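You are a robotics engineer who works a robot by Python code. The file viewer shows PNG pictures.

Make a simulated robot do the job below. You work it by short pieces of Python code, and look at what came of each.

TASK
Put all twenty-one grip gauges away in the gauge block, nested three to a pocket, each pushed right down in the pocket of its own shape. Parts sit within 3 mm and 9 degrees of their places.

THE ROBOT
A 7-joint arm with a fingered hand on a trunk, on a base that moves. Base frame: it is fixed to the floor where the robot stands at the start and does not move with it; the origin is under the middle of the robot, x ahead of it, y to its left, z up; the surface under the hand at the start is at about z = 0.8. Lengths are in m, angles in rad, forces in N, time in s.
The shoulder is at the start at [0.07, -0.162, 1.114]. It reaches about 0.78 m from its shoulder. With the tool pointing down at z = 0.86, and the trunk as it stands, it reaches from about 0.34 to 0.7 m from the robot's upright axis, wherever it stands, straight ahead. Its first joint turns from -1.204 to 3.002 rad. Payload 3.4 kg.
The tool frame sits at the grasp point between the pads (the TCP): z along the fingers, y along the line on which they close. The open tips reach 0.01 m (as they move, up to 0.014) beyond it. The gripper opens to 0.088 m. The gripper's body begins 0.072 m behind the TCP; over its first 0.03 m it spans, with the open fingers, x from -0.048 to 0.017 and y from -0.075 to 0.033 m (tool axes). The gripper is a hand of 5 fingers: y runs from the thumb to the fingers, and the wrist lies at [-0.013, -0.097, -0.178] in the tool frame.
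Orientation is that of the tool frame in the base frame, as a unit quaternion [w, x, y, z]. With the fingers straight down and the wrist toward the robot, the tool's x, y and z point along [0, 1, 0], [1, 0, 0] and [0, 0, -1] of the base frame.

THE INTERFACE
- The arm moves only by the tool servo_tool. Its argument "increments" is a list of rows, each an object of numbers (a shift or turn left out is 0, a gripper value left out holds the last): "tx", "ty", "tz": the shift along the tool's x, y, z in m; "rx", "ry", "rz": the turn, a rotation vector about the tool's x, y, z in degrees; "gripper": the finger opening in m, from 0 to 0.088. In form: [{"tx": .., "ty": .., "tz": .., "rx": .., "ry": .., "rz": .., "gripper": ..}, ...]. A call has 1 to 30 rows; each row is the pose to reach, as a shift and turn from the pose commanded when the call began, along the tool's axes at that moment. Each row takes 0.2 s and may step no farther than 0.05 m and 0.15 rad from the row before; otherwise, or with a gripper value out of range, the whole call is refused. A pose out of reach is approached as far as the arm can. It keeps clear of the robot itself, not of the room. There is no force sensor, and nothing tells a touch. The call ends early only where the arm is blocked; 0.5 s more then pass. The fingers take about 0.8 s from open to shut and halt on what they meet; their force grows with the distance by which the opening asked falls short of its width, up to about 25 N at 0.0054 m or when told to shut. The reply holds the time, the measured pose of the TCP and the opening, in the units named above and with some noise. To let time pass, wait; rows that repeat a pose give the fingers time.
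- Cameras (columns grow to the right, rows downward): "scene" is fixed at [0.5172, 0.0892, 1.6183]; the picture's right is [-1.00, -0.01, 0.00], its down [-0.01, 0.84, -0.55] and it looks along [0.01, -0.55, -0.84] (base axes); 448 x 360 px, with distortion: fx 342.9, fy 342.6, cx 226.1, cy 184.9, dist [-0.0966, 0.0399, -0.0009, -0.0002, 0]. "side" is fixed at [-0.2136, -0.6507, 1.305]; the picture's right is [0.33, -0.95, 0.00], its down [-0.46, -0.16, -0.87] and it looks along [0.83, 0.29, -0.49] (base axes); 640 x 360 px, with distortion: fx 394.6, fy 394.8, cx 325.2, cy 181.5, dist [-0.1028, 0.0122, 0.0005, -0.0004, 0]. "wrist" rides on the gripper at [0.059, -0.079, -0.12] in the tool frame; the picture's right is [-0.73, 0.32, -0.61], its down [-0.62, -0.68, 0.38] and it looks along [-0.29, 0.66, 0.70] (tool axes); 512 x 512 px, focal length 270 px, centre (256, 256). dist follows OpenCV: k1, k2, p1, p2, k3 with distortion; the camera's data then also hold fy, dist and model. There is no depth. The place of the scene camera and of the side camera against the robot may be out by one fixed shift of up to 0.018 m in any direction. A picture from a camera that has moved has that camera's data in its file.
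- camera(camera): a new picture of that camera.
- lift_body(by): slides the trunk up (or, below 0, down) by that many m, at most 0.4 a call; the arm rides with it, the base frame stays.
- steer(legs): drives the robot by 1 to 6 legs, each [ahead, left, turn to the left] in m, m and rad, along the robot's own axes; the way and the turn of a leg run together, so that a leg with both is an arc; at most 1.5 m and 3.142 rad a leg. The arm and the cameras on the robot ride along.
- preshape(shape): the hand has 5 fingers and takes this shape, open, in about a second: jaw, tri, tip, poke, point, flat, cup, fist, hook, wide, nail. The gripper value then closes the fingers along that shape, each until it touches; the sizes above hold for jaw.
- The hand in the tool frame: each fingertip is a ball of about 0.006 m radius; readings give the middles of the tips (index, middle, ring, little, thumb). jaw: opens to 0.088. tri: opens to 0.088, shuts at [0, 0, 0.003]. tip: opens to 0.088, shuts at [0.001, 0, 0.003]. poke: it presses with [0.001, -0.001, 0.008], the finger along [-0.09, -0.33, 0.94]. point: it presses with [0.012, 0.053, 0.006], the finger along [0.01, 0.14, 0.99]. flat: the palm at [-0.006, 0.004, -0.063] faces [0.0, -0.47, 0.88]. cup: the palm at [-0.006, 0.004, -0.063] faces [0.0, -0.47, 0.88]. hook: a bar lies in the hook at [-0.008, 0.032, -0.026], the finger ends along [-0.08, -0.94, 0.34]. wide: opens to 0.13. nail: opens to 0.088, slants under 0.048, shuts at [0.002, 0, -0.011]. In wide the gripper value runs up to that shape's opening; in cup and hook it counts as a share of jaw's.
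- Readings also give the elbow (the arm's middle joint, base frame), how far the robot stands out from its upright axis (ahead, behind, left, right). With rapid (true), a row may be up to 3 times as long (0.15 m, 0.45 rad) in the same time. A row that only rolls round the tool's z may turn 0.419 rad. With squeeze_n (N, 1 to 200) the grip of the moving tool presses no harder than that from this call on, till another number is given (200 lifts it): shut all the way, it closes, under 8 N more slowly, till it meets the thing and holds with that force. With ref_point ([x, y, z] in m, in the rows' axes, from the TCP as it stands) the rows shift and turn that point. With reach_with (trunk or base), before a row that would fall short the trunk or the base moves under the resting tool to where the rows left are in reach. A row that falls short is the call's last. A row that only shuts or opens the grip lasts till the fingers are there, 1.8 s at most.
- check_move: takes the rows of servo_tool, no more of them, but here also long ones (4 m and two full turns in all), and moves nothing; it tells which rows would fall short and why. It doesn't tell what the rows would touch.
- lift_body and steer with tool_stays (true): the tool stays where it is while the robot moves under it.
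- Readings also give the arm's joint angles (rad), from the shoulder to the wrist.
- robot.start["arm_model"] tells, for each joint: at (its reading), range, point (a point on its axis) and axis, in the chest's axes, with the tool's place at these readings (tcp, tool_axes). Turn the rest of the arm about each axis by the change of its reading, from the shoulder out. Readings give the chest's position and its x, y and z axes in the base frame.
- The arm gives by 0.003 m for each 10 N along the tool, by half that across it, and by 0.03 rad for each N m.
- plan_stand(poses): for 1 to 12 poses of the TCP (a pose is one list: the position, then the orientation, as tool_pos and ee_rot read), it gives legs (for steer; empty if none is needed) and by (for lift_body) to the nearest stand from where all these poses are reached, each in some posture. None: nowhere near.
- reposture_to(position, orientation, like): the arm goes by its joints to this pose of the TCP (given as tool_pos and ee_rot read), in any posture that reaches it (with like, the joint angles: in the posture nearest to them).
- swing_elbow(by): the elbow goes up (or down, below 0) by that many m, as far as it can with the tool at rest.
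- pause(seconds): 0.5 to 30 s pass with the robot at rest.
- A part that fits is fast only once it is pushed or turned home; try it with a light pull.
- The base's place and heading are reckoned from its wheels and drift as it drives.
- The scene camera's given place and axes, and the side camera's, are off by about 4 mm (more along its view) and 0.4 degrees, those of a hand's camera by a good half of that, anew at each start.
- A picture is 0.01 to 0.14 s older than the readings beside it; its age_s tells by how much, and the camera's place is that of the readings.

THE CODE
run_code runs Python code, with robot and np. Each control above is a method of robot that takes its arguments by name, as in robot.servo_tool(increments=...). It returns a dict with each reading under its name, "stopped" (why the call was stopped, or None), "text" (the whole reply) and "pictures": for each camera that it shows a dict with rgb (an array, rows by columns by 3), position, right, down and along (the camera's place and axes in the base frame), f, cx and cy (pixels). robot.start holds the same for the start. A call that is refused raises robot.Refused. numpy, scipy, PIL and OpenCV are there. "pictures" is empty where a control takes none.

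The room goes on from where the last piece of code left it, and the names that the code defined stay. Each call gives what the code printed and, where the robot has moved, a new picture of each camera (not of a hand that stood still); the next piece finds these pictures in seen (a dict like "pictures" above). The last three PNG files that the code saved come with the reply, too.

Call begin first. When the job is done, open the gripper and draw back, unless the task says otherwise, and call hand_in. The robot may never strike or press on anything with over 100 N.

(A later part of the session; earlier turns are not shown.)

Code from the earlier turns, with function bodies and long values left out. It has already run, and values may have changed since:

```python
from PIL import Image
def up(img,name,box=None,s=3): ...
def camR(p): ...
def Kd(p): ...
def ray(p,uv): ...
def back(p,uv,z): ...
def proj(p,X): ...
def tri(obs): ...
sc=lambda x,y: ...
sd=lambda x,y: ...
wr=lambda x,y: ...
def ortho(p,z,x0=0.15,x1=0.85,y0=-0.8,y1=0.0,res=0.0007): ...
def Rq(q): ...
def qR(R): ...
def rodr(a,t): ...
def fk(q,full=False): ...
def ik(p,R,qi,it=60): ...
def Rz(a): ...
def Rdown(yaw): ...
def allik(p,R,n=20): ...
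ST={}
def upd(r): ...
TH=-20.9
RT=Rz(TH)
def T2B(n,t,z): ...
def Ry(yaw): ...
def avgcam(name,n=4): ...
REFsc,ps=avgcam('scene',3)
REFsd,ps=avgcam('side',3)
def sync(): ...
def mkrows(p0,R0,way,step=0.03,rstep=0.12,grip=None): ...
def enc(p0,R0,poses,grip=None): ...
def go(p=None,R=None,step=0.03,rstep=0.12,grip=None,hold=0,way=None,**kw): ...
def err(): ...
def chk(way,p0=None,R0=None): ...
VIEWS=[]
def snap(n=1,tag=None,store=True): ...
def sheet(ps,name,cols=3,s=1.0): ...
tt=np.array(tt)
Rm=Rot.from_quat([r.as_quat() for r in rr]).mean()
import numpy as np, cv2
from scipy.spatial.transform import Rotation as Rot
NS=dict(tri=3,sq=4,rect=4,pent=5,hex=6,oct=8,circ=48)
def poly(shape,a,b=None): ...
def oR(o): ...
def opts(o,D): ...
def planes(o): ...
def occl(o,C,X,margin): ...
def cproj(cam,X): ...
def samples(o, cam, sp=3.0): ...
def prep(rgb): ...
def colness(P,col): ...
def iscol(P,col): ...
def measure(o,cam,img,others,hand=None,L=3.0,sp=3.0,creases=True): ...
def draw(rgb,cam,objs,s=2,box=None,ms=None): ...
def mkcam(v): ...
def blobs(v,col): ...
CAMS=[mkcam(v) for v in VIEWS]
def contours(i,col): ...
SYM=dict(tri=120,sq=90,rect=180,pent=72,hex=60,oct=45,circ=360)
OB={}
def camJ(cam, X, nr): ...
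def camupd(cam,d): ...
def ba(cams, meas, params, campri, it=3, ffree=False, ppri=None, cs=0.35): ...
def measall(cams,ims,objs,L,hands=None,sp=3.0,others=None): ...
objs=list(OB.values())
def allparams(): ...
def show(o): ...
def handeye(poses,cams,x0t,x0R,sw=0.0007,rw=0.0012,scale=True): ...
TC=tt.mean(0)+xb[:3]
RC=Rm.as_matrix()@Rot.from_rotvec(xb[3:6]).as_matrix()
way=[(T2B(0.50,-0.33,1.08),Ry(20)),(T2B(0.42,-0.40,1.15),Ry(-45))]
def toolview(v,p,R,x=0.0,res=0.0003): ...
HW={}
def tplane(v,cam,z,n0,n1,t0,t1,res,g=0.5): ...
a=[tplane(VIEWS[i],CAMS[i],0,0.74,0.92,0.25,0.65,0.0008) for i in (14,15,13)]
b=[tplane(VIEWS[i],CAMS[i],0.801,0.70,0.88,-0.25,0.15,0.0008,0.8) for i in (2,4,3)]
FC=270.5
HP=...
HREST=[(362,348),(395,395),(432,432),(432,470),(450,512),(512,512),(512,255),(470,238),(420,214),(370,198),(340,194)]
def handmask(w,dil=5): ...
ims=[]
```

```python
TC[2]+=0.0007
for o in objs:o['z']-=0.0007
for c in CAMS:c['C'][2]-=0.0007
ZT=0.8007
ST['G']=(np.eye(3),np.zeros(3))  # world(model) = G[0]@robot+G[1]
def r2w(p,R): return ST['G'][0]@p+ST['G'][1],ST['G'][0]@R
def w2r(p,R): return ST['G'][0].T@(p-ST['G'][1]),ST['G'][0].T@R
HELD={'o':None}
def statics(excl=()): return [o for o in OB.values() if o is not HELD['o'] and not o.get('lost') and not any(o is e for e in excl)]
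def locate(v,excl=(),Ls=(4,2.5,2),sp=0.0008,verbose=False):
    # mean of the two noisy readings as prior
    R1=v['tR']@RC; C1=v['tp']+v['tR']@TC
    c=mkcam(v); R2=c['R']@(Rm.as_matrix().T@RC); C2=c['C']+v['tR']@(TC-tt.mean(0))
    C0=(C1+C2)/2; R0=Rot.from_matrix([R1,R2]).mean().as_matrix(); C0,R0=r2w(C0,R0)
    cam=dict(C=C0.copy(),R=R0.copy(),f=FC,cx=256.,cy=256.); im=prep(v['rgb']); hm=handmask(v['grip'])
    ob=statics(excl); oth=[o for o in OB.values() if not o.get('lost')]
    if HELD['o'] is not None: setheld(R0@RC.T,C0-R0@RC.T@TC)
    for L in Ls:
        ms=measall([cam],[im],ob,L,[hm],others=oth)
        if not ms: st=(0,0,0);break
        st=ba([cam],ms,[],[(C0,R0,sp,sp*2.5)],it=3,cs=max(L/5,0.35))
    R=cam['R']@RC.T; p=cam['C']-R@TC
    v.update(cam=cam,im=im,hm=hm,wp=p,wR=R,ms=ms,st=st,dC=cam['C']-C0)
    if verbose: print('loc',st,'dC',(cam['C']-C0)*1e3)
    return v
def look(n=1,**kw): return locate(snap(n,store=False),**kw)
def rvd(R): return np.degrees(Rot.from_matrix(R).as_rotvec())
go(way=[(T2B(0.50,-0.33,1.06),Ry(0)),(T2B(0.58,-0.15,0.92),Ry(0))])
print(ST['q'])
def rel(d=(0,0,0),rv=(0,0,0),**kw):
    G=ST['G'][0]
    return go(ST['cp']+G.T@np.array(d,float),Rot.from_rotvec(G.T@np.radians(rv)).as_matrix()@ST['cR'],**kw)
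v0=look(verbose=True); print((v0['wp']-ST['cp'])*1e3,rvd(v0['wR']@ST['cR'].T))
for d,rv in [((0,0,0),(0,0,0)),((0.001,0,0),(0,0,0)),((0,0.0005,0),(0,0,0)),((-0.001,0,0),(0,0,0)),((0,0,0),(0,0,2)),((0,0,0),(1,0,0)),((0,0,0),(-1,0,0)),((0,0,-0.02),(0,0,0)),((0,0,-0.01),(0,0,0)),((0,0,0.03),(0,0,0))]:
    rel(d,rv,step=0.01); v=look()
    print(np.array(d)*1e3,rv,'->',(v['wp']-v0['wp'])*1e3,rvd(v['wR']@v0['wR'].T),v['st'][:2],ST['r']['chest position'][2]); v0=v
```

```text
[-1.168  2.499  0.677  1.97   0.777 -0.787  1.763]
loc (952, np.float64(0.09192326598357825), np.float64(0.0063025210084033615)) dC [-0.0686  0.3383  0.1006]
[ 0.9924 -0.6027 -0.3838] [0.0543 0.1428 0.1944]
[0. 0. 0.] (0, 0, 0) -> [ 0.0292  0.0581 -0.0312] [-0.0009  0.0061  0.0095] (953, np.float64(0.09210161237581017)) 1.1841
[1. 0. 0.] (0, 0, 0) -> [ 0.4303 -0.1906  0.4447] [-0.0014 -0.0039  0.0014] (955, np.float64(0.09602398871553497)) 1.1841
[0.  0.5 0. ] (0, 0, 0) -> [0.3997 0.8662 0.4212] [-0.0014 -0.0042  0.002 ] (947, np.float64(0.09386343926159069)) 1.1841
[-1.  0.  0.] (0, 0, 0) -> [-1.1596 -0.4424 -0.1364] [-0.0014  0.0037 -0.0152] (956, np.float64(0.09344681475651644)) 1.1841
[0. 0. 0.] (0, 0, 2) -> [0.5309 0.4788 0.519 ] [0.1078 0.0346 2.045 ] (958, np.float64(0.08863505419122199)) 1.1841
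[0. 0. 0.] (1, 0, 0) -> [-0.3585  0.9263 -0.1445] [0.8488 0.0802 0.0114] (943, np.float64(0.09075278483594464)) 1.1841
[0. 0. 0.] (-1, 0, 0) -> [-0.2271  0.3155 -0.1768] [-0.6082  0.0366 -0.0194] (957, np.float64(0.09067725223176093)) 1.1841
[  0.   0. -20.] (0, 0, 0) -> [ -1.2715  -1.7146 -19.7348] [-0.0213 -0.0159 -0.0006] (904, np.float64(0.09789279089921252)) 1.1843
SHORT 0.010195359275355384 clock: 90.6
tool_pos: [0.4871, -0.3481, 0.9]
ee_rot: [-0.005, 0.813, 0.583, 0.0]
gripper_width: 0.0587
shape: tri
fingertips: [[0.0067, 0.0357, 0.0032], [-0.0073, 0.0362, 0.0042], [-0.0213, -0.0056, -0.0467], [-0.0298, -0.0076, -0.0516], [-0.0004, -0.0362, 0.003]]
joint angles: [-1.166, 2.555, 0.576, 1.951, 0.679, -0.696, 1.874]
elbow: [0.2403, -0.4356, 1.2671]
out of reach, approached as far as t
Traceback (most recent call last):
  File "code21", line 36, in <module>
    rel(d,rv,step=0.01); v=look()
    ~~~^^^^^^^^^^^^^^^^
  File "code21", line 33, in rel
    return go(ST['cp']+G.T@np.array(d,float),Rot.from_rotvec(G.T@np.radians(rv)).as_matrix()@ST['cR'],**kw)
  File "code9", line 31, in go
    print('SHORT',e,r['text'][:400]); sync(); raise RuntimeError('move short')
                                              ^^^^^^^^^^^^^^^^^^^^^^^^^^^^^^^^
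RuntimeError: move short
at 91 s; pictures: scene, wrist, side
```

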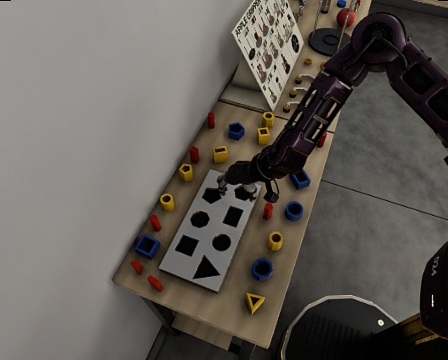

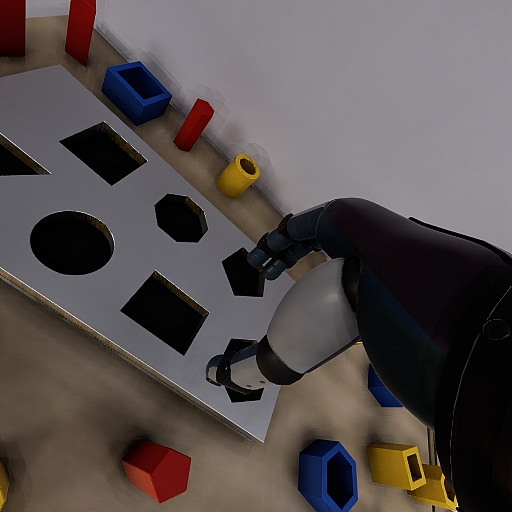

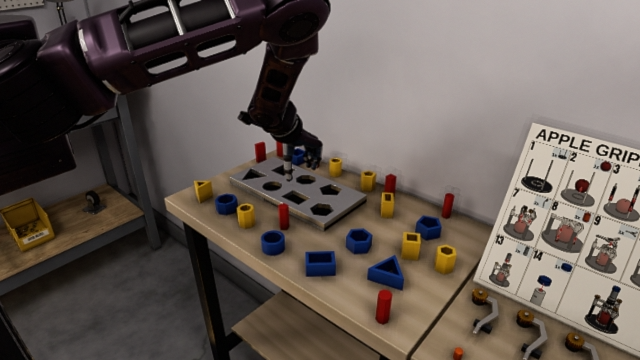

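```python
go(T2B(0.55,-0.2,1.02),Ry(0))
QN=[1.6,0.85,-1.85,2.0,1.0,-1.0,1.1]
r=upd(robot.reposture_to(position=list(T2B(0.54,-0.2,1.02)),orientation=qR(Ry(10)),like=QN)); sync(); print(ST['q'],r['chest position'])
go(T2B(0.58,-0.15,0.92),Ry(0)); print(ST['q'])
v0=look(verbose=True); print((v0['wp']-ST['cp'])*1e3,rvd(v0['wR']@ST['cR'].T))
Z=(0,0,0)
for d,rv in [(Z,Z),((0.001,0,0),Z),((0,0.0005,0),Z),((-0.001,0,0),Z),((0.0003,0,0),Z),((0.0003,0,0),Z),((0.0003,0,0),Z),(Z,(0,0,2)),(Z,(1,0,0)),(Z,(-1,0,0)),((0,0,-0.01),Z),((0,0,-0.01),Z),((0,0,-0.005),Z),((0,0,-0.005),Z),((0,0,0.03),Z)]:
    rel(d,rv,step=0.01); v=look()
    print(np.array(d)*1e3,rv,'->',(v['wp']-v0['wp'])*1e3,rvd(v['wR']@v0['wR'].T),(v['wp']-ST['cp'])*1e3,(v['wp']-ST['p'])*1e3,ST['r']['chest position'][2]); v0=v
```

```text
[ 1.499  1.147 -1.433  2.157  1.087 -1.222  0.906] [0.0562, -0.0242, 1.1854]
[ 1.279  0.871 -1.508  1.977  0.726 -1.241  1.236]
loc (954, np.float64(0.09573302967036723), np.float64(0.006289308176100629)) dC [0.3925 0.1411 0.3622]
[ 0.1164  1.6864 -0.7704] [-0.0744  0.02    0.0468]
[0. 0. 0.] (0, 0, 0) -> [-0.032  -0.1626  0.1444] [-0.0063 -0.0049 -0.0048] [ 0.0844  1.5237 -0.626 ] [ 0.2123 -0.215  -0.026 ] 1.1854
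[1. 0. 0.] (0, 0, 0) -> [ 0.6197 -0.2957 -0.0443] [-0.0019 -0.0034  0.0066] [-0.2959  1.2281 -0.6703] [0.332  1.1894 1.0297] 1.1854
[0.  0.5 0. ] (0, 0, 0) -> [0.3804 0.9099 0.5439] [-0.0024  0.0016  0.0047] [ 0.0845  1.638  -0.1264] [-0.2876  0.6993 -0.3264] 1.1854
[-1.  0.  0.] (0, 0, 0) -> [-0.6876 -0.2415  0.4776] [-0.0004 -0.0031 -0.0119] [0.3969 1.3965 0.3512] [ 0.2248  1.1578 -0.2488] 1.1854
[0.3 0.  0. ] (0, 0, 0) -> [ 0.2973 -0.1193 -0.598 ] [0.0125 0.0076 0.0113] [ 0.3942  1.2772 -0.2469] [ 0.2221  1.1385 -0.2469] 1.1854
[0.3 0.  0. ] (0, 0, 0) -> [ 0.3948 -0.1342  0.5252] [-0.0062  0.0004 -0.0039] [0.489  1.143  0.2784] [ 0.3169 -0.5957  0.4784] 1.1854
[0.3 0.  0. ] (0, 0, 0) -> [-0.0403  0.0105 -0.0409] [0.0068 0.0077 0.0009] [0.1487 1.1535 0.2375] [ 0.3766 -0.5853  0.5375] 1.1854
[0. 0. 0.] (0, 0, 2) -> [ 0.2367 -0.2667  0.4559] [0.0561 0.0077 1.9931] [0.3854 0.8867 0.6934] [ 0.3133 -0.552   0.4934] 1.1849
[0. 0. 0.] (1, 0, 0) -> [ 0.3218  0.1465 -0.5644] [ 1.0982  0.0431 -0.0025] [0.7072 1.0332 0.1289] [0.4351 0.4945 0.3289] 1.1849
[0. 0. 0.] (-1, 0, 0) -> [ 0.2655 -0.4229 -0.571 ] [-0.9501 -0.0088  0.004 ] [ 0.9727  0.6103 -0.442 ] [ 0.0006  0.3716 -0.142 ] 1.1849
[  0.   0. -10.] (0, 0, 0) -> [-0.8668 -0.05   -9.5128] [0.0069 0.0018 0.007 ] [0.106  0.5603 0.0452] [-0.0662 -0.4784 -0.7548] 1.1849
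[  0.   0. -10.] (0, 0, 0) -> [ -0.105   -1.0611 -10.5257] [-0.0064 -0.0034 -0.01  ] [ 0.0009 -0.5008 -0.4805] [0.7288 0.8605 0.1195] 1.1849
[ 0.  0. -5.] (0, 0, 0) -> [ 1.327  -0.0234 -4.6211] [ 0.0053 -0.0036  0.0155] [ 1.3279 -0.5242 -0.1016] [-1.1442  0.1371  0.3984] 1.1849
[ 0.  0. -5.] (0, 0, 0) -> [ 0.3941  1.1054 -4.5276] [ 0.0038 -0.0001 -0.0165] [1.722  0.5812 0.3707] [-0.5501  1.2425  0.1707] 1.1849
[ 0.  0. 30.] (0, 0, 0) -> [-1.645   0.2877 29.3909] [-0.0065  0.004  -0.0057] [ 0.077   0.8689 -0.2384] [-0.5951  0.6302  0.0616] 1.1849
at 114 s; pictures: scene, wrist, side
```

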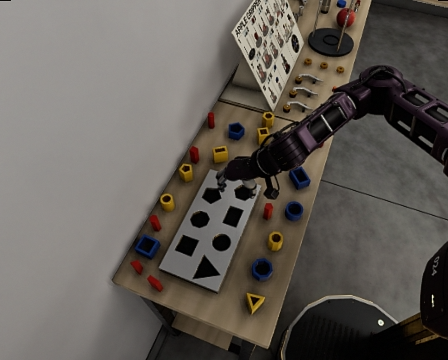

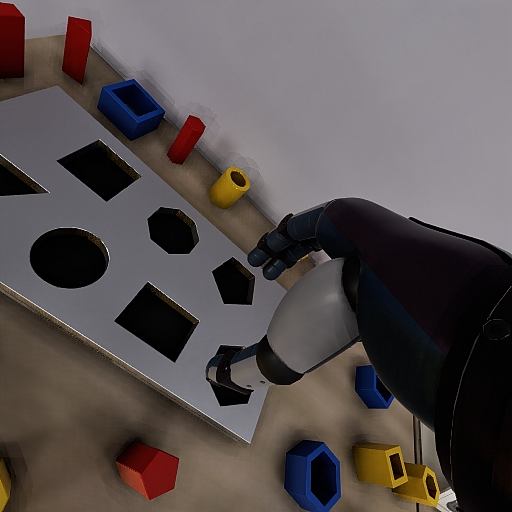

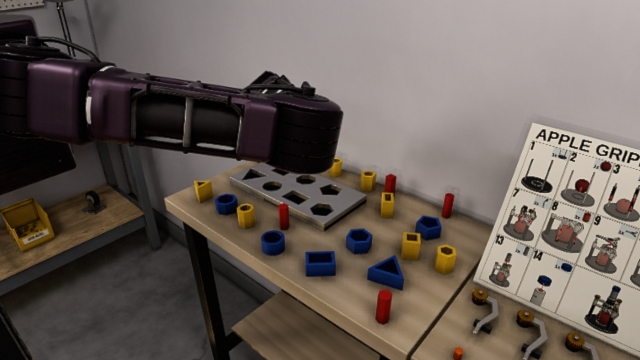

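```python
FIX={}
for nm,v in (('scene',REFsc),('side',REFsd)):
    cam=mkcam(v); C0,R0=cam['C'].copy(),cam['R'].copy(); im=prep(v['rgb']); nh=np.zeros(im.shape[:2],bool)
    for L in (6,5,4,3,2,2):
        ms=measall([cam],[im],objs,L,[nh],sp=2); st=ba([cam],ms,[],[(C0,R0,0.02,0.02)],it=4,cs=max(L/4,.35))
    print(nm,st,(cam['C']-C0)*1e3,rvd(cam['R']@R0.T)); FIX[nm]=cam
Image.fromarray(draw(REFsd['rgb'],FIX['side'],objs,4,(180,120,480,340))).save('a.png')
# pocket depth overlay
v=v0; ims=[]
o=OB['Prect']; uv=cproj(v['cam'],np.array([[o['x'],o['y'],o['z']]]))[0][0].astype(int); box=(uv[0]-50,uv[1]-50,uv[0]+50,uv[1]+50)
for dep in (0.010,0.014):
    o2=dict(o); o2['z']=o['z']-dep
    im=draw((255*(v['rgb']/255.)**0.55).astype(np.uint8),v['cam'],[o,o2],7,box); ims.append(im)
sheet(ims,'b.png',2)
```

```text
scene (819, np.float64(0.15509104131287285), np.float64(0.08547008547008547)) [-6.5144  9.4673  6.2742] [-0.0451 -0.0991 -0.3091]
side (1274, np.float64(0.18288389232624278), np.float64(0.08241758241758242)) [-8.4323  2.0891 -4.5244] [-0.3193 -0.0902 -0.0221]
at 114 s; pictures: a.png, b.png
```

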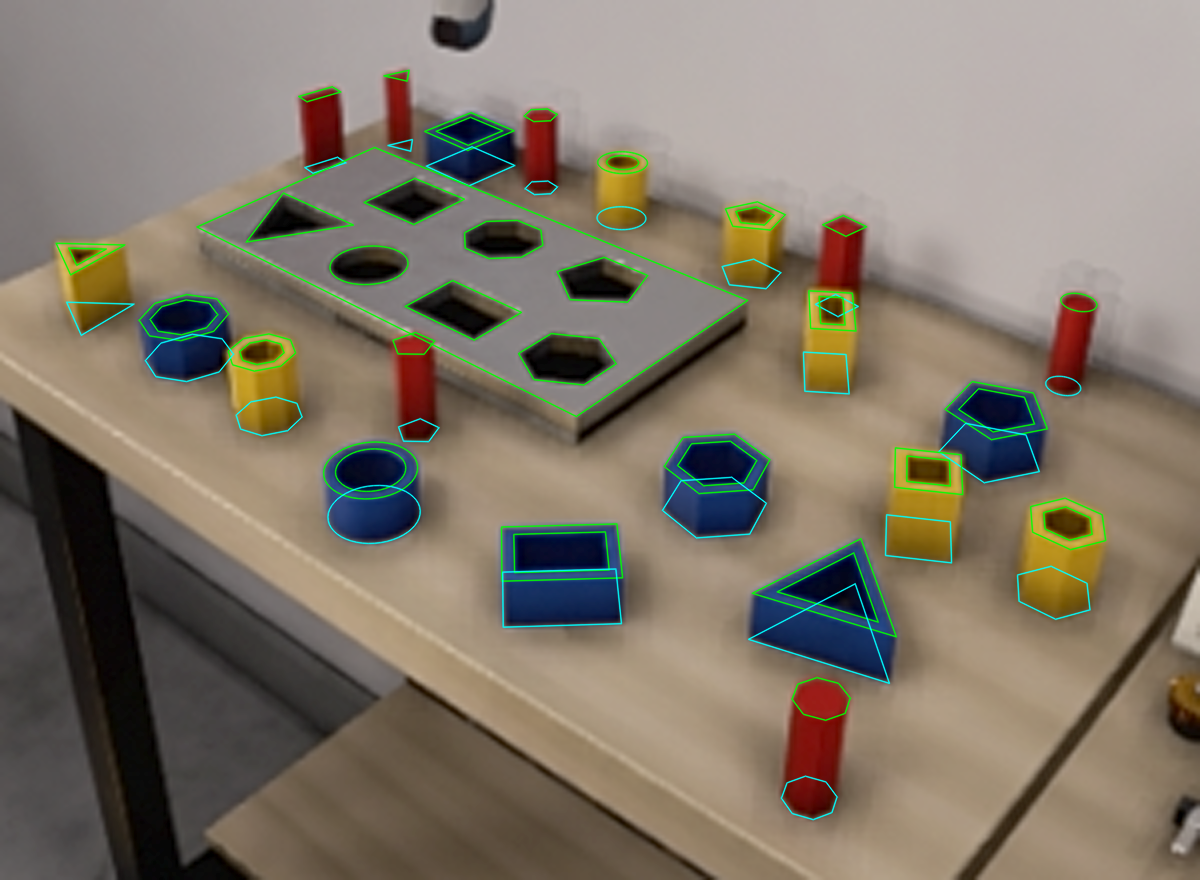

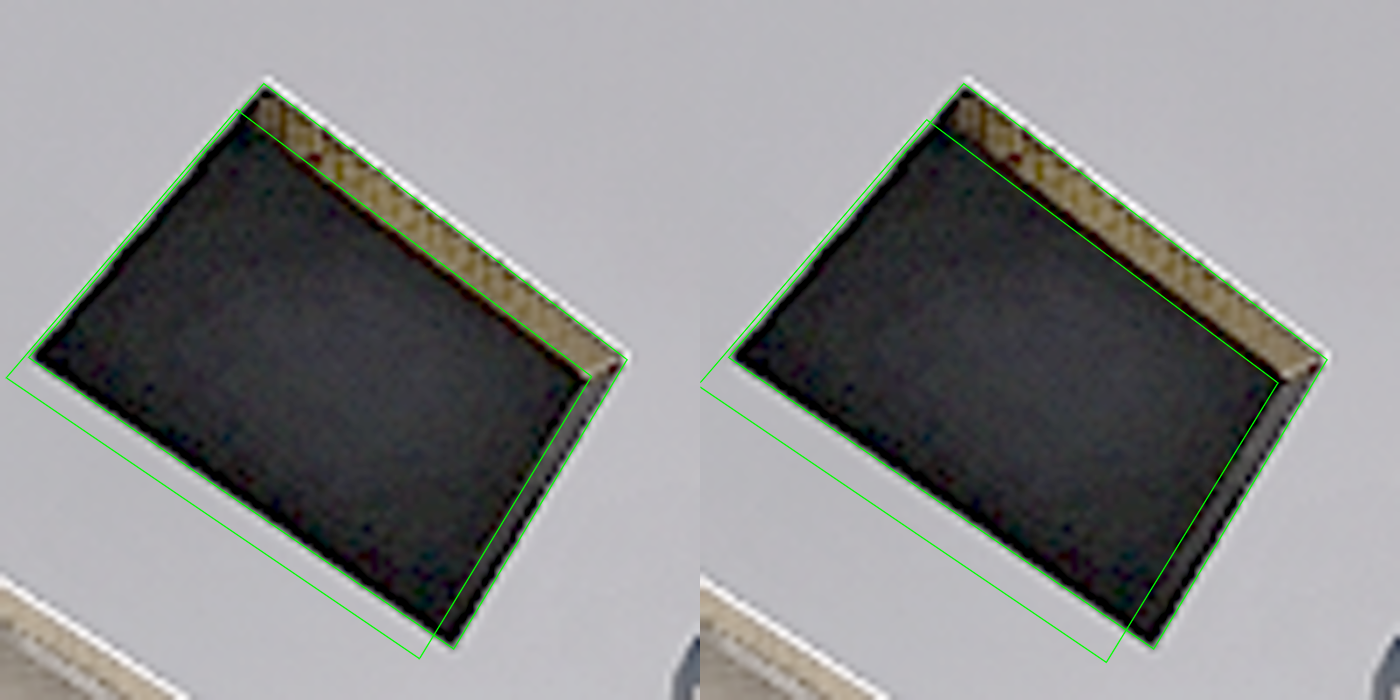

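```python
ZF=OB['K']['z']-0.0118
def handballs(w):
    ty=w/2+0.006; I=lambda a:np.interp(w,[0.0,0.02,0.04,0.06,0.088],a)
    ch=[[(0,-ty,0.002,0.006),(0,I([-.012,-.022,-.031,-.038,-.049]),-0.015,0.007),(0.002,I([-.025,-.029,-.033,-.035,-.04]),-0.045,0.009),(0.002,-0.022,-0.075,0.013)]]
    for x in (0.007,-0.007):
        ch.append([(x,ty,0.003,0.0062),(x,I([.022,.032,.041,.049,.055]),I([-.001,-.002,-.003,-.005,-.01]),0.0065),(x,I([.036,.043,.05,.054,.055]),-0.027,0.007),(x,0.03,-0.062,0.008)])
    ch.append([(-0.021,-0.0056,-0.047,0.006),(-0.022,0,-0.033,0.0065),(-0.023,0.027,-0.028,0.007),(-0.024,0.028,-0.065,0.008)])
    ch.append([(-0.03,-0.007,-0.052,0.006),(-0.032,0,-0.038,0.0065),(-0.036,0.023,-0.034,0.007),(-0.04,0.026,-0.068,0.008),(-0.036,-0.03,-0.10,0.012)])
    ch.append([(0.01,0.027,-0.065,0.01),(0.005,-0.03,-0.10,0.015)])
    ch.append([(-0.013,-0.05,-0.118,0.034),(-0.013,-0.097,-0.178,0.05)])
    ch.append([(0.062,-0.083,-0.125,0.024),(0.02,-0.09,-0.15,0.015)])
    out=[]
    for c in ch:
        c=np.array(c)
        for a,b in zip(c[:-1],c[1:]):
            for s in np.linspace(0,1,5): out.append(a*(1-s)+b*s)
    return np.array(out)
def pdist2(P,xy):
    e=np.roll(P,-1,0)-P; d=xy[:,None,:]-P[None]; s=np.clip((d*e).sum(2)/(e*e).sum(1),0,1)
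    dd=np.linalg.norm(d-s[...,None]*e,axis=2).min(1); ins=((e[:,0]*d[...,1]-e[:,1]*d[...,0])>0).all(1)
    return np.where(ins,-dd,dd)
def wpoly(o):
    return poly(o['shape'],o['a'],o.get('b'))@oR(o)[:2,:2].T+[o['x'],o['y']]
NW=0.81
def clearance(p,R,w,excl=(),obs=None):
    B=handballs(w); X=p+B[:,:3]@R.T; r=B[:,3]; res={}
    Xt=X@RT
    res['wall']=(NW-Xt[:,0]-r).min()
    res['poster']=np.where(Xt[:,0]+r>0.55,Xt[:,1]-r+0.535,1).min()
    for o in (obs if obs is not None else OB.values()):
        if o['col']=='P' or any(o is e for e in excl) or o is HELD['o']: continue
        if o['col']!='K' and np.hypot(o['x']-p[0],o['y']-p[1])>0.13: continue
        dh=np.maximum(pdist2(wpoly(o),X[:,:2]),0); dv=np.maximum(X[:,2]-o['z'],0)  # swept vertically from above
        res[o['name']]=(np.hypot(dh,dv)-r).min()
    k=min(res,key=res.get); return res[k],k
def graspgeo(o,ya):
    # ya: world angle of tool y. returns offset along y of TCP from centre, width
    P=poly(o['shape'],o['a'],o.get('b'))@Rz(np.degrees(o['yaw']-ya))[:2,:2].T
    s=np.arange(0,0.06,0.0001)
    yf=s[np.argmax(pdist2(P,np.c_[s,np.full_like(s,0.007)])>0.006)]; yt=s[np.argmax(pdist2(P,np.c_[-s,0*s])>0.006)]
    return (yf-yt)/2,yf+yt-0.012
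def wrap(a,m=360): return (a+m/2)%m-m/2
def cands(o):
    y=np.degrees(o['yaw'])-TH; s=o['shape']
    if s=='circ': return [(a,'F') for a in range(-90,91,15)]
    n=NS[s]; out=[(wrap(y+k*360/n),'F') for k in range(n)]
    if n%2: out+=[(wrap(y+180+k*360/n),'V') for k in range(n)]
    return sorted([c for c in out if abs(c[0])<115])
def gpose(o,yaw,dep=0.003):
    ya=np.radians(yaw+TH); off,w=graspgeo(o,ya)
    return np.array([o['x']+off*np.cos(ya),o['y']+off*np.sin(ya),o['z']-dep]),Ry(yaw),w
def reach(p,R,nb,tb=0.0,zc=1.185):
    pc=RT.T@p-[nb,tb,zc]; Rc=RT.T@R
    for qi in (QN,[1.6,0.5,-1.8,1.4,1.1,-0.9,1.0],[1.6,1.3,-1.6,1.5,1.7,-0.9,-0.4],[2.1,0.8,-2.3,2.1,1.0,-1.2,1.9]):
        q,ok=ik(pc,Rc,qi,50)
        if ok: return True
    return False
for k,o in OB.items():
    if o['col'] not in 'BYR': continue
    s=''
    for yaw,m in cands(o):
        p,R,w=gpose(o,yaw); c,who=clearance(p,R,w+0.008,[o])
        if c>-0.004: s+=' | %d%s w%.0f c%.0f %s %s'%(yaw,m,w*1e3,c*1e3,who if c<0.008 else '',''.join('ab'[i] if reach(p,R,nb) else '-' for i,nb in enumerate((0.06,0.12))))
    print(k,s)
```

```text
Rtri  | -48F w18 c21  -- | 11V w12 c11  -b | 71F w18 c8  --
Rrect  | -101F w12 c21  -- | -11F w27 c8  ab | 78F w12 c32  -b
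Bsq 
Rhex 
Ycirc  | -60F w32 c9  -b | -45F w32 c-1 wall -b
Ypent  | -43V w32 c4 wall -b | 28V w32 c-2 wall -b | 64F w36 c-2 wall --
Rsq  | -9F w19 c-4 wall ab | 80F w19 c-3 wall --
Yrect  | -55F w25 c39  ab | 34F w41 c7 Rsq ab
Rcirc  | -60F w18 c5 wall -b | -45F w18 c-2 wall -b
Bpent  | -87V w47 c30  -b | -51F w51 c38  ab | -15V w47 c15  ab | 20F w51 c18  -b
Ysq  | -60F w32 c8 Yhex ab | 29F w32 c0 poster ab
Yhex 
Bhex  | -73F w46 c28  ab | -13F w46 c29  ab | 46F w46 c40  ab | 106F w46 c32  -b
Btri  | -105V w51 c33  ab | -45F w57 c36  ab | 14V w51 c-0 Ysq ab | 74F w57 c25  ab
Brect  | -47F w54 c32  a- | 42F w38 c41  ab
Roct  | -71F w20 c66  ab | -26F w20 c47  ab | 18F w20 c42  ab | 63F w20 c49  ab | 108F w20 c65  --
Bcirc  | -90F w45 c26  -- | -75F w45 c25  -- | -60F w45 c29  -- | -45F w45 c39  -- | -30F w45 c36  -- | -15F w45 c24  a- | 0F w45 c11  a- | 15F w45 c4 Rpent ab | 30F w45 c4 Rpent ab | 45F w45 c4 Rpent ab | 60F w45 c16  ab | 75F w45 c16  ab | 90F w45 c13  ab
Rpent  | -105V w17 c31  -- | -69F w21 c34  a- | -33V w17 c29  a- | 2F w21 c28  ab | 38V w17 c29  ab | 74F w21 c36  ab | 110V w17 c28  ab
Yoct  | -74F w34 c19  -- | -29F w34 c25  -- | 15F w34 c30  a- | 60F w34 c15  ab | 105F w34 c16  ab
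Boct  | -109F w47 c6 Yoct -- | -64F w47 c16  -- | -19F w47 c24  a- | 25F w47 c28  ab | 70F w47 c16  ab
Ytri  | -82F w37 c21  -- | -22V w31 c39  ab | 37F w37 c43  ab | 97V w31 c32  ab
at 114 s; pictures: none, as the robot has not moved
```

```python
src=open('vis.py').read().replace("ok&=~occl(b,cam['C'],X,0.0012)","ok&=~occl(b,cam['C'],X,0.0001 if (nested and o['col']=='P' and b.get('seated')) else 0.0012)")
open('vis.py','w').write(src); exec(src)
def setpose(o,p,R):
    u=R[:,2]; ax=np.cross([0,0,1.],u); s=np.linalg.norm(ax); rv=ax/s*np.arctan2(s,u[2]) if s>1e-9 else np.zeros(3)
    Rr=Rot.from_rotvec(rv).as_matrix().T@R
    o.update(x=p[0],y=p[1],z=p[2],rx=rv[0],ry=rv[1],yaw=np.arctan2(Rr[1,0],Rr[0,0]))
def opos(o): return np.array([o['x'],o['y'],o['z']])
def obot(o): return opos(o)-oR(o)[:,2]*o['h']
def setheld(R,p): setpose(HELD['o'],p+R@HELD['t'],R@HELD['R'])
def fitobj(vs,o,keys,sig=None,Ls=(3,2,1.5),sp=1.5):
    if isinstance(vs,dict): vs=[vs]
    if o['shape']=='circ': keys=[k for k in keys if k!='yaw']
    oth=[b for b in OB.values() if not b.get('lost')]
    pp=[(o.get(k,0),sig[k]) if sig and k in sig else None for k in keys]
    for L in Ls:
        ms=measall([v['cam'] for v in vs],[v['im'] for v in vs],[o],L,[v['hm'] for v in vs],sp=sp,others=oth)
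        if not ms: return None,[]
        st=ba([v['cam'] for v in vs],ms,[[(o,k)] for k in keys],[None]*len(vs),it=3,ppri=pp,cs=max(L/5,0.3))
    return (st[0],sum(m['n0'] for _,_,m in ms),round(float(st[1]),2),round(float(st[2]),2)),[m for _,_,m in ms]
def fitheld(v,sz=0.0004,Ls=(4,2.5,1.5),store=True):
    o=HELD['o']; setheld(v['wR'],v['wp']); p0=opos(o);R0=oR(o)
    st,ms=fitobj(v,o,['x','y','z','yaw','rx','ry'],dict(x=.003,y=.003,z=sz,yaw=.1,rx=.05,ry=.05),Ls)
    v['hms']=ms; v['hst']=st; v['hd']=(opos(o)-p0)*1e3; v['hr']=rvd(oR(o)@R0.T)
    if store: HELD['t']=v['wR'].T@(opos(o)-v['wp']); HELD['R']=v['wR'].T@oR(o)
    return st
def pic(v,name='a.png',ob=None,s=5,box=(130,200,350,440),ms=True):
    a=draw(v['rgb'],v['cam'],ob if ob is not None else [o for o in OB.values() if not o.get('lost')],s,box,v.get('hms') if ms else None)
    if name: Image.fromarray(a).save(name)
    return a
def togo(v,pw,Rw,**kw):
    # v: located view at the present pose; go to the world pose (pw,Rw) by a relative command
    return rel(pw-v['wp'],rvd(Rw@v['wR'].T),**kw)
def gow(pw,Rw,**kw):
    p,R=w2r(np.array(pw,float),Rw); return go(p,R,**kw)
def curw(): return r2w(ST['cp'],ST['cR'])
def travel(pw,Rw,zs,**kw):
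    p0,R0=curw(); z=max(zs,pw[2]); way=[]
    if p0[2]<zs-0.002: way.append((np.array([p0[0],p0[1],zs]),R0))
    way.append((np.array([pw[0],pw[1],z]),Rw))
    if z>pw[2]: way.append((np.array(pw),Rw))
    way=[w2r(*w) for w in way]
    tx=robot.check_move(increments=enc(ST['cp'],ST['cR'],way))['text']
    if not tx.startswith('every'): print(tx[:700]); raise RuntimeError('not in reach')
    return go(way=way,**kw)
def tiltR(R,tau): return Rot.from_rotvec(RT[:,1]*np.radians(-tau)).as_matrix()@R
PK={}
def approach(name,yaw,tau=0,dep=0.003,mg=0.010,dy=0.0):
    o=OB[name]; p,R,w=gpose(o,yaw,dep); R=tiltR(R,tau)
    c=clearance(p+R[:,1]*dy,R,w+mg,[o]); print(name,'width %.1f'%(w*1e3),'clear',c)
    travel(np.array([p[0],p[1],0.895]),R,0.905,grip=w+mg)
    v=look(excl=[o]); p0=opos(o); y0=o['yaw']; st,v['hms']=fitobj(v,o,['x','y','yaw'],dict(x=.002,y=.002,yaw=.05))
    print('loc',v['st'],v['dC']*1e3,'part',st,(opos(o)-p0)*1e3,np.degrees(o['yaw']-y0))
    if o['shape']!='circ': yaw+=np.degrees(o['yaw']-y0)
    p,R,w=gpose(o,yaw,dep); R=tiltR(R,tau); p=p+R[:,1]*dy
    PK.update(o=o,p=p,R=R,w=w,yaw=yaw,mg=mg)
    togo(v,p+[0,0,dep+0.014],R,step=0.015); v=look(); print('above',(v['wp']-p)*1e3)
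    togo(v,p,R,step=0.006); v=look(); print('at',(v['wp']-p)*1e3,rvd(v['wR']@R.T))
    for i in range(2):
        if np.abs(v['wp']-p).max()>0.0006:
            togo(v,p,R); v=look(); print('at',(v['wp']-p)*1e3)
    PK['v']=v; return v
v=approach('Bhex',-13.7); pic(v); print(ST['q'])
```

```text
Bhex width 46.2 clear (np.float64(0.028238099774878872), 'Brect')
loc (612, np.float64(0.17102953401544632), np.float64(0.0032679738562091504)) [0.5078 0.6882 0.1024] part (268, 270, 0.14, 0.0) [-0.0092  0.134   0.    ] -0.13704779072994497
above [-1.3663  2.5231 16.3025]
at [ 0.0927  1.0156 -0.3947] [0.0119 0.0313 0.0108]
at [ 0.2125 -0.055   0.1658]
[ 1.066  1.197 -1.581  1.777  0.586 -0.827  1.278]
at 121 s; pictures: scene, wrist, side, a.png
```

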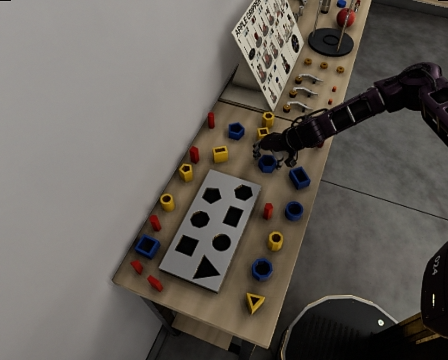

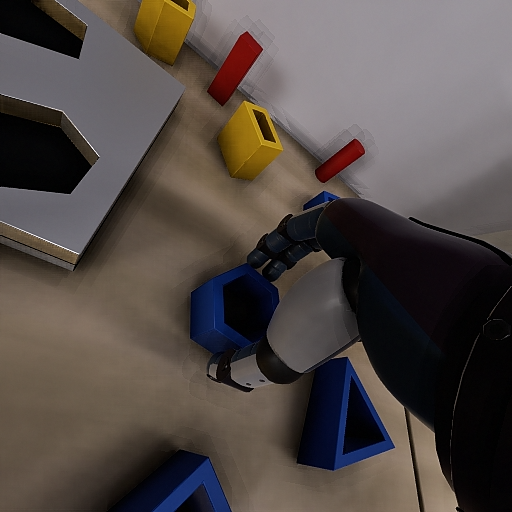

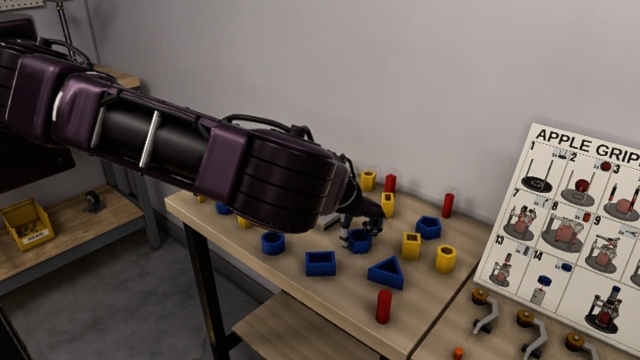

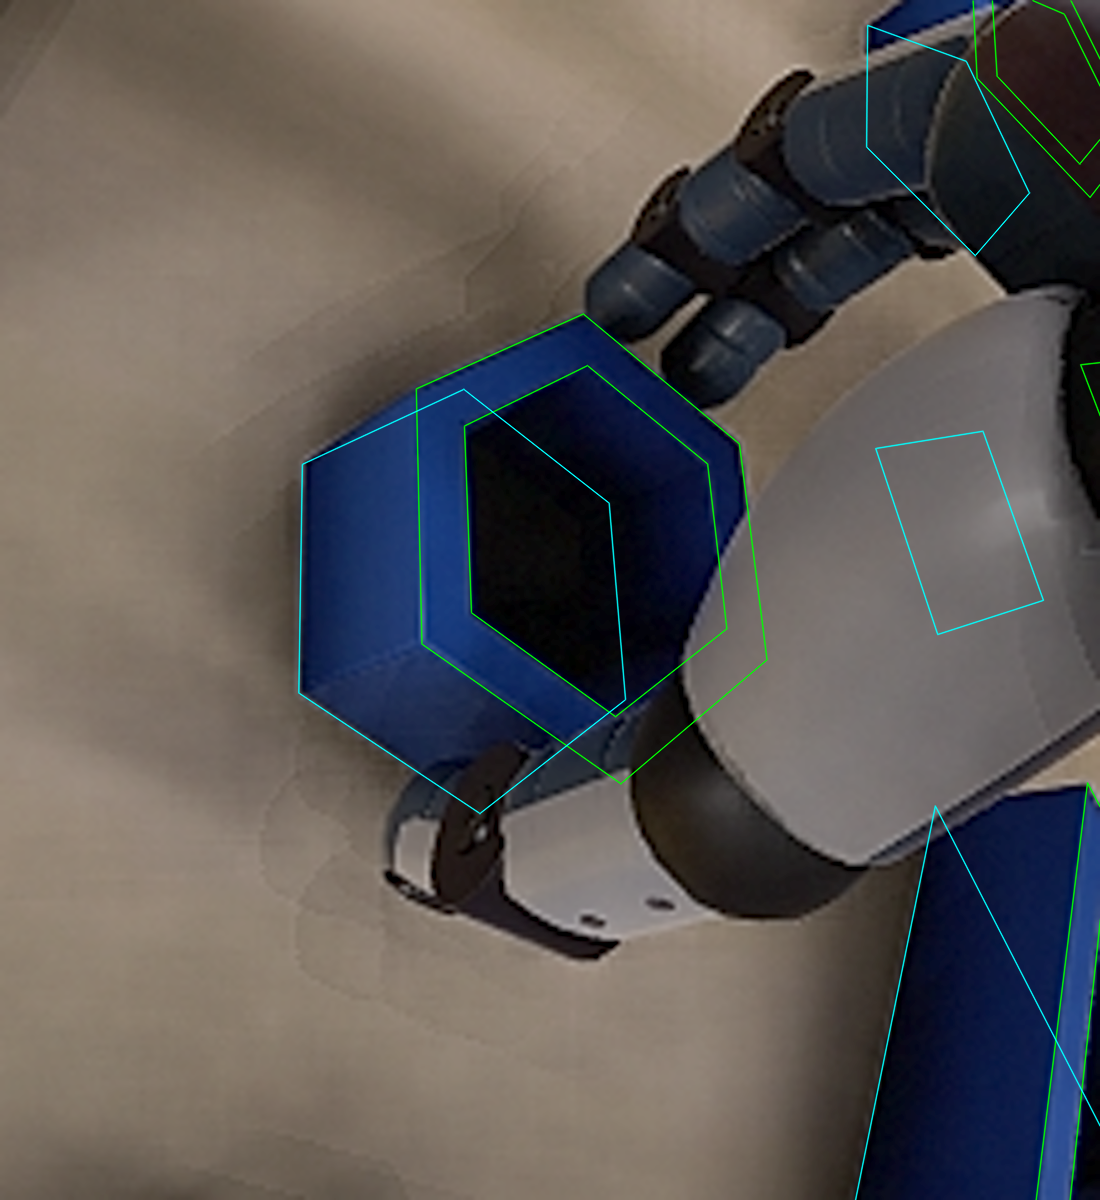

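```python
def hrep(v,tag=''):
    o=HELD['o']; print(tag,'fit',v['hst'],'moved',v['hd'].round(2),v['hr'].round(2),'| t',(HELD['t']*1e3).round(2),'tilt',np.degrees([o['rx'],o['ry']]).round(2),'bot z %.4f'%obot(o)[2],'w %.4f'%v['grip'])
def grab(F=8,lift=0.01):
    o=PK['o']; r=go(grip=0.0,squeeze_n=F); print('closed',r['gripper_width'],np.array(r['fingertips'])[[0,1,4]].tolist())
    v=look(excl=[o]); HELD.update(o=o,t=v['wR'].T@(opos(o)-v['wp']),R=v['wR'].T@oR(o)); fitheld(v); hrep(v,'closed')
    if lift:
        rel((0,0,lift),step=0.005); v=look(); fitheld(v); hrep(v,'lifted')
    return v
v=grab(); pic(v)
```

```text
closed 0.0418 [[0.0071, 0.0265, 0.0034], [-0.0065, 0.027, 0.003], [0.0001, -0.029, 0.0025]]
closed fit (186, 195, 0.09, 0.01) moved [-0.63  0.49  0.37] [-0.82 -0.08  0.68] | t [-0.06 -0.99 -3.31] tilt [-0.82 -0.09] bot z 0.8009 w 0.0411
lifted fit (174, 196, 0.12, 0.03) moved [0.03 0.65 0.32] [-0.62 -0.02 -0.84] | t [ 0.5  -1.34 -3.64] tilt [-1.45 -0.08] bot z 0.8107 w 0.0406
at 124 s; pictures: scene, wrist, side, a.png
```

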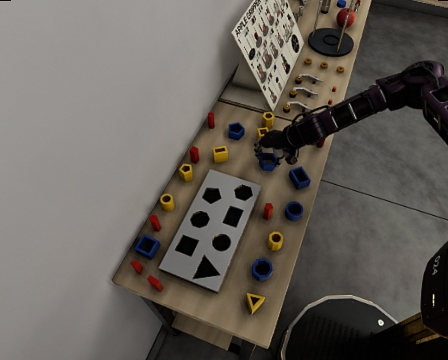

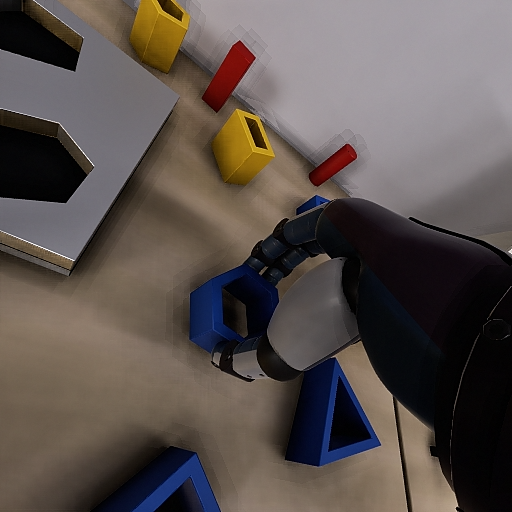

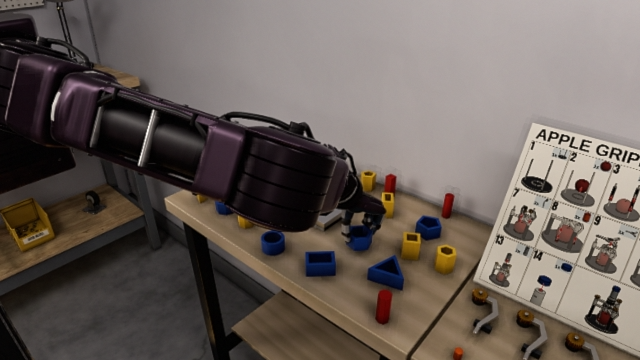

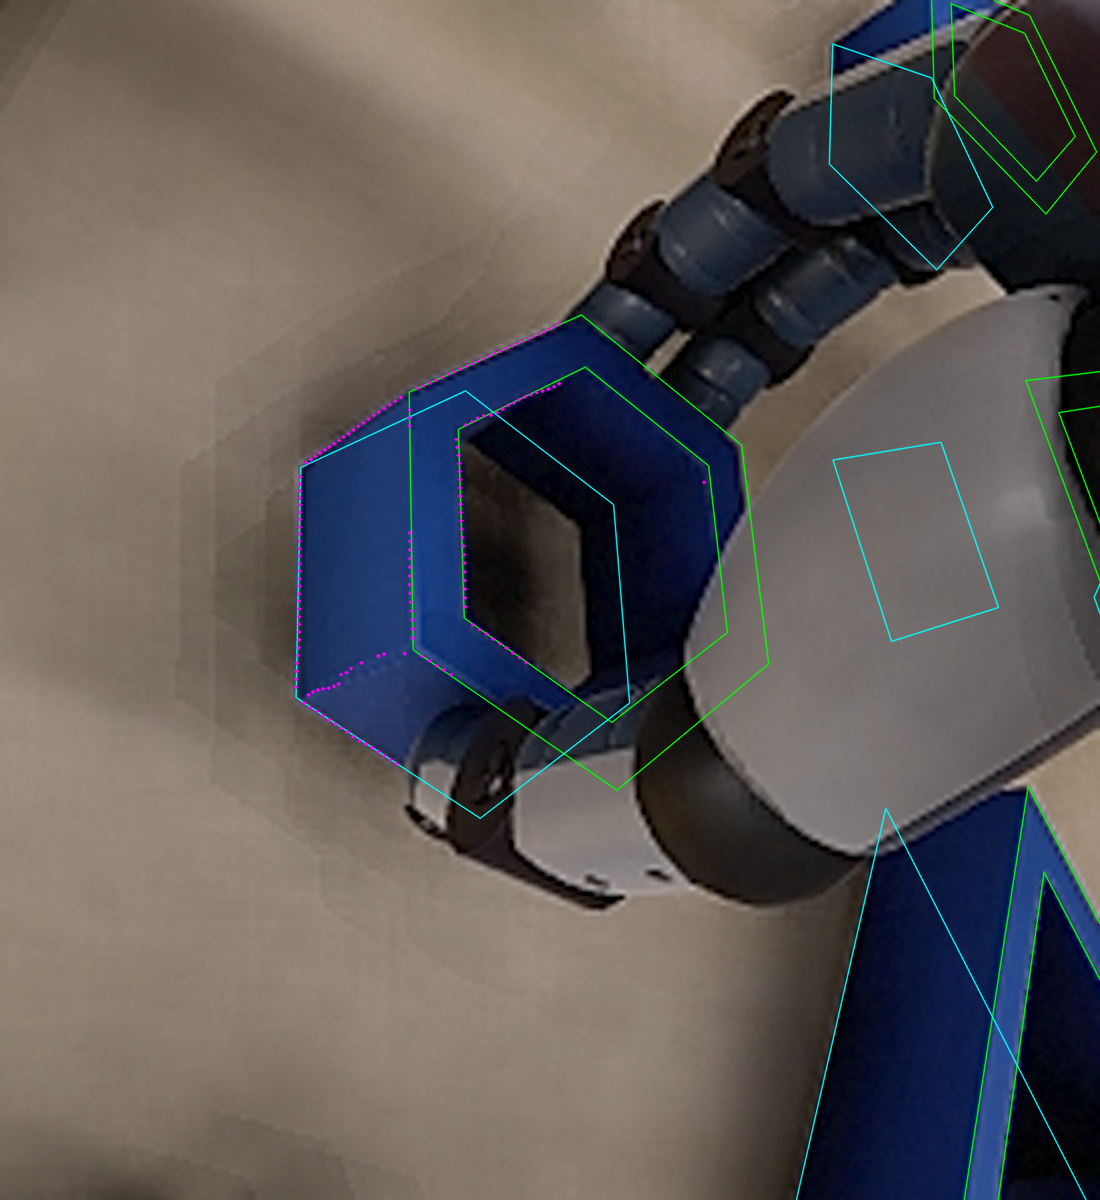

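```python
src=open('vis.py').read()
src=src.replace("""        for k in range(n): along(1,k,Li[k],0,1)
""","""        for k in range(n): along(1,k,Li[k],0,1)
        if o.get('held'):
            n0=len(out)
            for k in range(n):
                if ((Cl[:2]-Pi[k])@nn[k])<-0.02: along(1,k,Li[k],1,6)
            keep=[]
            for row in out[n0:]:
                k=int(row[1]); q=Pi[k]*(1-row[2])+Pi[(k+1)%n]*row[2]; q=q+(Cl[:2]-q)*o['h']/(Cl[2]+o['h'])
                if (((q-Pi)*nn).sum(1)).max()<-0.002: keep.append(row)
            out[n0:]=keep
""")
src=src.replace("""        m=kind==1; sc[m]""","""        m=kind==6; sc[m]=np.where(co&~ci,-(G*dc).sum(2),0)[m]
        m=kind==1; sc[m]""")
open('vis.py','w').write(src); exec(src)
HELD['o']['held']=True
fitheld(v); hrep(v,'refit')
for i in range(2):
    upd(robot.pause(seconds=2)); v=look(); fitheld(v); hrep(v,'wait')
def target(o):
    return OB[dict(B='P',Y='B',R='Y')[o['col']]+o['shape']]
def toolfor(pb,yawobj,tilt=(0,0)):
    # tool pose that puts the held part upright with its bottom centre at pb
    o=HELD['o']; Ro=Rot.from_rotvec([tilt[0],tilt[1],0]).as_matrix()@Rz(np.degrees(yawobj)); R=Ro@HELD['R'].T
    return np.array(pb)+Ro[:,2]*o['h']-R@HELD['t'],R
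def toolyaw(R): return wrap(np.degrees(np.arctan2(R[1,1],R[0,1]))-TH)
def placecands():
    o=HELD['o'];T=target(o); out=[]
    sy=SYM[o['shape']] if o['shape']!='circ' else 15
    for k in range(int(360/sy)):
        yo=T['yaw']+np.radians(k*sy); p,R=toolfor([T['x'],T['y'],ZF],yo); ty=toolyaw(R)
        if abs(ty)>100: continue
        c=clearance(p,R,PK['w']+0.008,[T] if T['col']!='P' else [],[b for b in OB.values() if b['col']!='K' and not(b['shape']==o['shape'] and b.get('seated'))])
        out.append((round(ty,1),k*sy,round(c[0]*1e3),c[1]))
    return sorted(out)
print(placecands())
def carry(dyaw,gap=0.012):
    o=HELD['o'];T=target(o); PK['dyaw']=np.radians(dyaw)
    p,R=toolfor([T['x'],T['y'],T['z']+gap],T['yaw']+PK['dyaw'])
    ztop=max(b['z'] for b in statics())
    travel(p+[0,0,0.012],R,ztop+o['h']+0.018)
    v=look(); fitheld(v); hrep(v,'carried'); return v
```

```text
refit fit (206, 237, 0.17, 0.03) moved [ 0.07 -0.13 -0.28] [ 0.38  0.21 -0.06] | t [ 0.44 -1.21 -3.36] tilt [-1.06  0.13] bot z 0.8104 w 0.0406
wait fit (193, 237, 0.11, 0.01) moved [-0.08 -0.22  0.1 ] [0.02 0.07 0.75] | t [ 0.21 -1.15 -3.46] tilt [-1.04  0.19] bot z 0.8105 w 0.0412
wait fit (214, 236, 0.15, 0.0) moved [ 0.03 -0.07 -0.13] [ 0.14  0.14 -0.07] | t [ 0.18 -1.09 -3.34] tilt [-0.9   0.34] bot z 0.8103 w 0.0412
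[(np.float64(-91.0), 240, 46, 'Rpent'), (np.float64(-31.0), 300, 37, 'Rpent'), (np.float64(29.0), 0, 55, 'Rpent'), (np.float64(89.0), 60, 60, 'Rpent')]
at 129 s; pictures: scene, wrist, side
```

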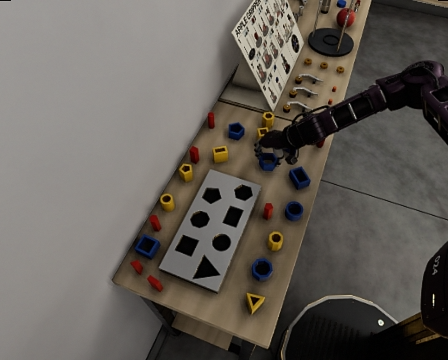

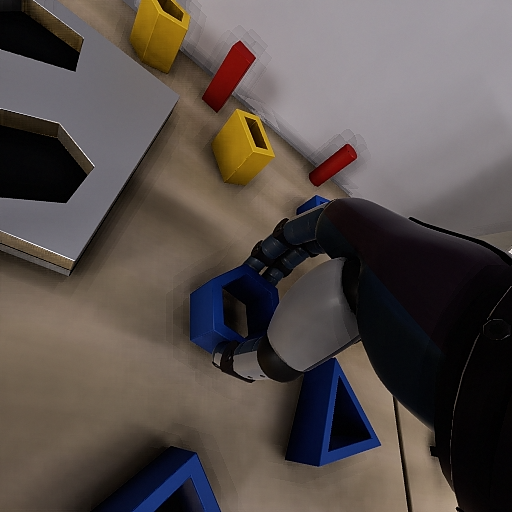

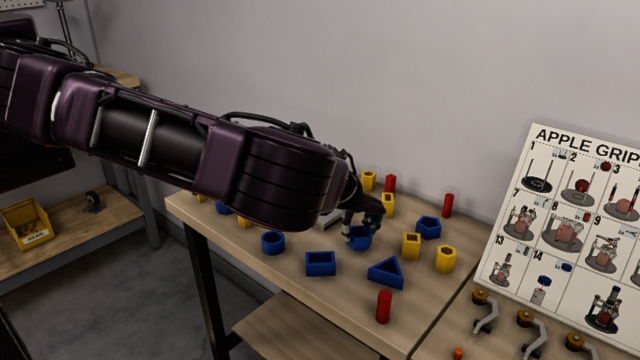

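```python
def offs():
    o=HELD['o'];T=target(o); b=obot(o)
    return np.array([b[0]-T['x'],b[1]-T['y'],b[2]-T['z']])*1e3, (wrap(np.degrees(o['yaw']-T['yaw']),SYM[o['shape']]) if o['shape']!='circ' else 0.), np.degrees([o['rx'],o['ry']])
def orep(v,tag):
    e,dy,tl=offs(); print(tag,'off',e.round(2),'yaw %.2f'%dy,'tilt',tl.round(2),'fit',v['hst'],'inhand',v['hd'].round(2),v['hr'].round(1),'loc %d %.2f'%v['st'][:2])
def aim(v,gap,rot=True,**kw):
    o=HELD['o'];T=target(o)
    yo=o['yaw']-np.radians(offs()[1])
    p,R=toolfor([T['x'],T['y'],T['z']+gap],yo)
    if not rot: R=v['wR']; p=v['wp']+np.array([T['x'],T['y'],T['z']+gap])-obot(o)
    togo(v,p,R,**kw)
def seeheld(fitT=True):
    o=HELD['o'];T=target(o); v=look(); fitheld(v)
    if fitT and T['col']!='P':
        p0=opos(T); st,ms=fitobj(v,T,['x','y','yaw'],dict(x=.0003,y=.0003,yaw=.01),Ls=(2,1.5)); v['hms']=v['hms']+ms; v['Td']=(opos(T)-p0)*1e3
    return v
def align(v,gap=0.002,tol=0.25,n=6):
    aim(v,0.008,step=0.008); v=seeheld(); orep(v,'a8')
    for i in range(n):
        aim(v,gap,step=0.004); v=seeheld(); orep(v,'al'); e,dy,tl=offs()
        if np.hypot(*e[:2])<tol and abs(dy)<0.6 and np.abs(tl).max()<0.7 and e[2]<gap*1e3+0.8: break
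    return v
v=carry(0); v=align(v); pic(v)
```

```text
carried fit (205, 236, 0.13, 0.01) moved [-0.06  0.   -0.05] [ 0.44  0.1  -1.16] | t [ 0.19 -1.14 -3.28] tilt [0.42 0.42] bot z 0.8460 w 0.0412
a8 off [-0.41 -0.13  8.33] yaw 1.85 tilt [ 0.76 -0.12] fit (195, 231, 0.21, 0.06) inhand [ 0.22 -0.79  0.01] [ 0.7 -0.2  1.9] loc 831 0.13
al off [-0.1   0.29  1.86] yaw -0.35 tilt [1.72 0.37] fit (197, 237, 0.21, 0.16) inhand [-0.07  0.52 -0.1 ] [ 1.6  0.5 -0.5] loc 796 0.14
al off [ 0.46 -1.78  2.01] yaw -0.42 tilt [-2.24 -0.21] fit (196, 234, 0.14, 0.12) inhand [ 0.17 -0.08 -0.01] [-2.  -0.1 -0.3] loc 799 0.13
al off [-2.13  1.23  1.33] yaw 0.28 tilt [2.96 2.24] fit (203, 209, 0.18, 0.03) inhand [-0.63  0.24 -0.12] [3.1 2.4 0.2] loc 777 0.14
al off [-1.53  0.89  1.61] yaw -0.81 tilt [-0.31  1.33] fit (191, 249, 0.22, 0.11) inhand [-0.5   0.51 -0.08] [-0.7  1.1 -0.6] loc 803 0.13
al off [ 2.65 -1.42  2.22] yaw 0.23 tilt [-0.68 -3.5 ] fit (166, 200, 0.23, 0.06) inhand [ 0.99 -0.54 -0.12] [-0.5 -3.6  0.3] loc 826 0.15
al off [0.57 0.15 1.82] yaw 0.27 tilt [-0.3  -0.26] fit (197, 239, 0.16, 0.09) inhand [ 0.13 -0.06 -0.12] [-0.4 -0.1  0.1] loc 827 0.15
at 141 s; pictures: scene, wrist, side, a.png
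```

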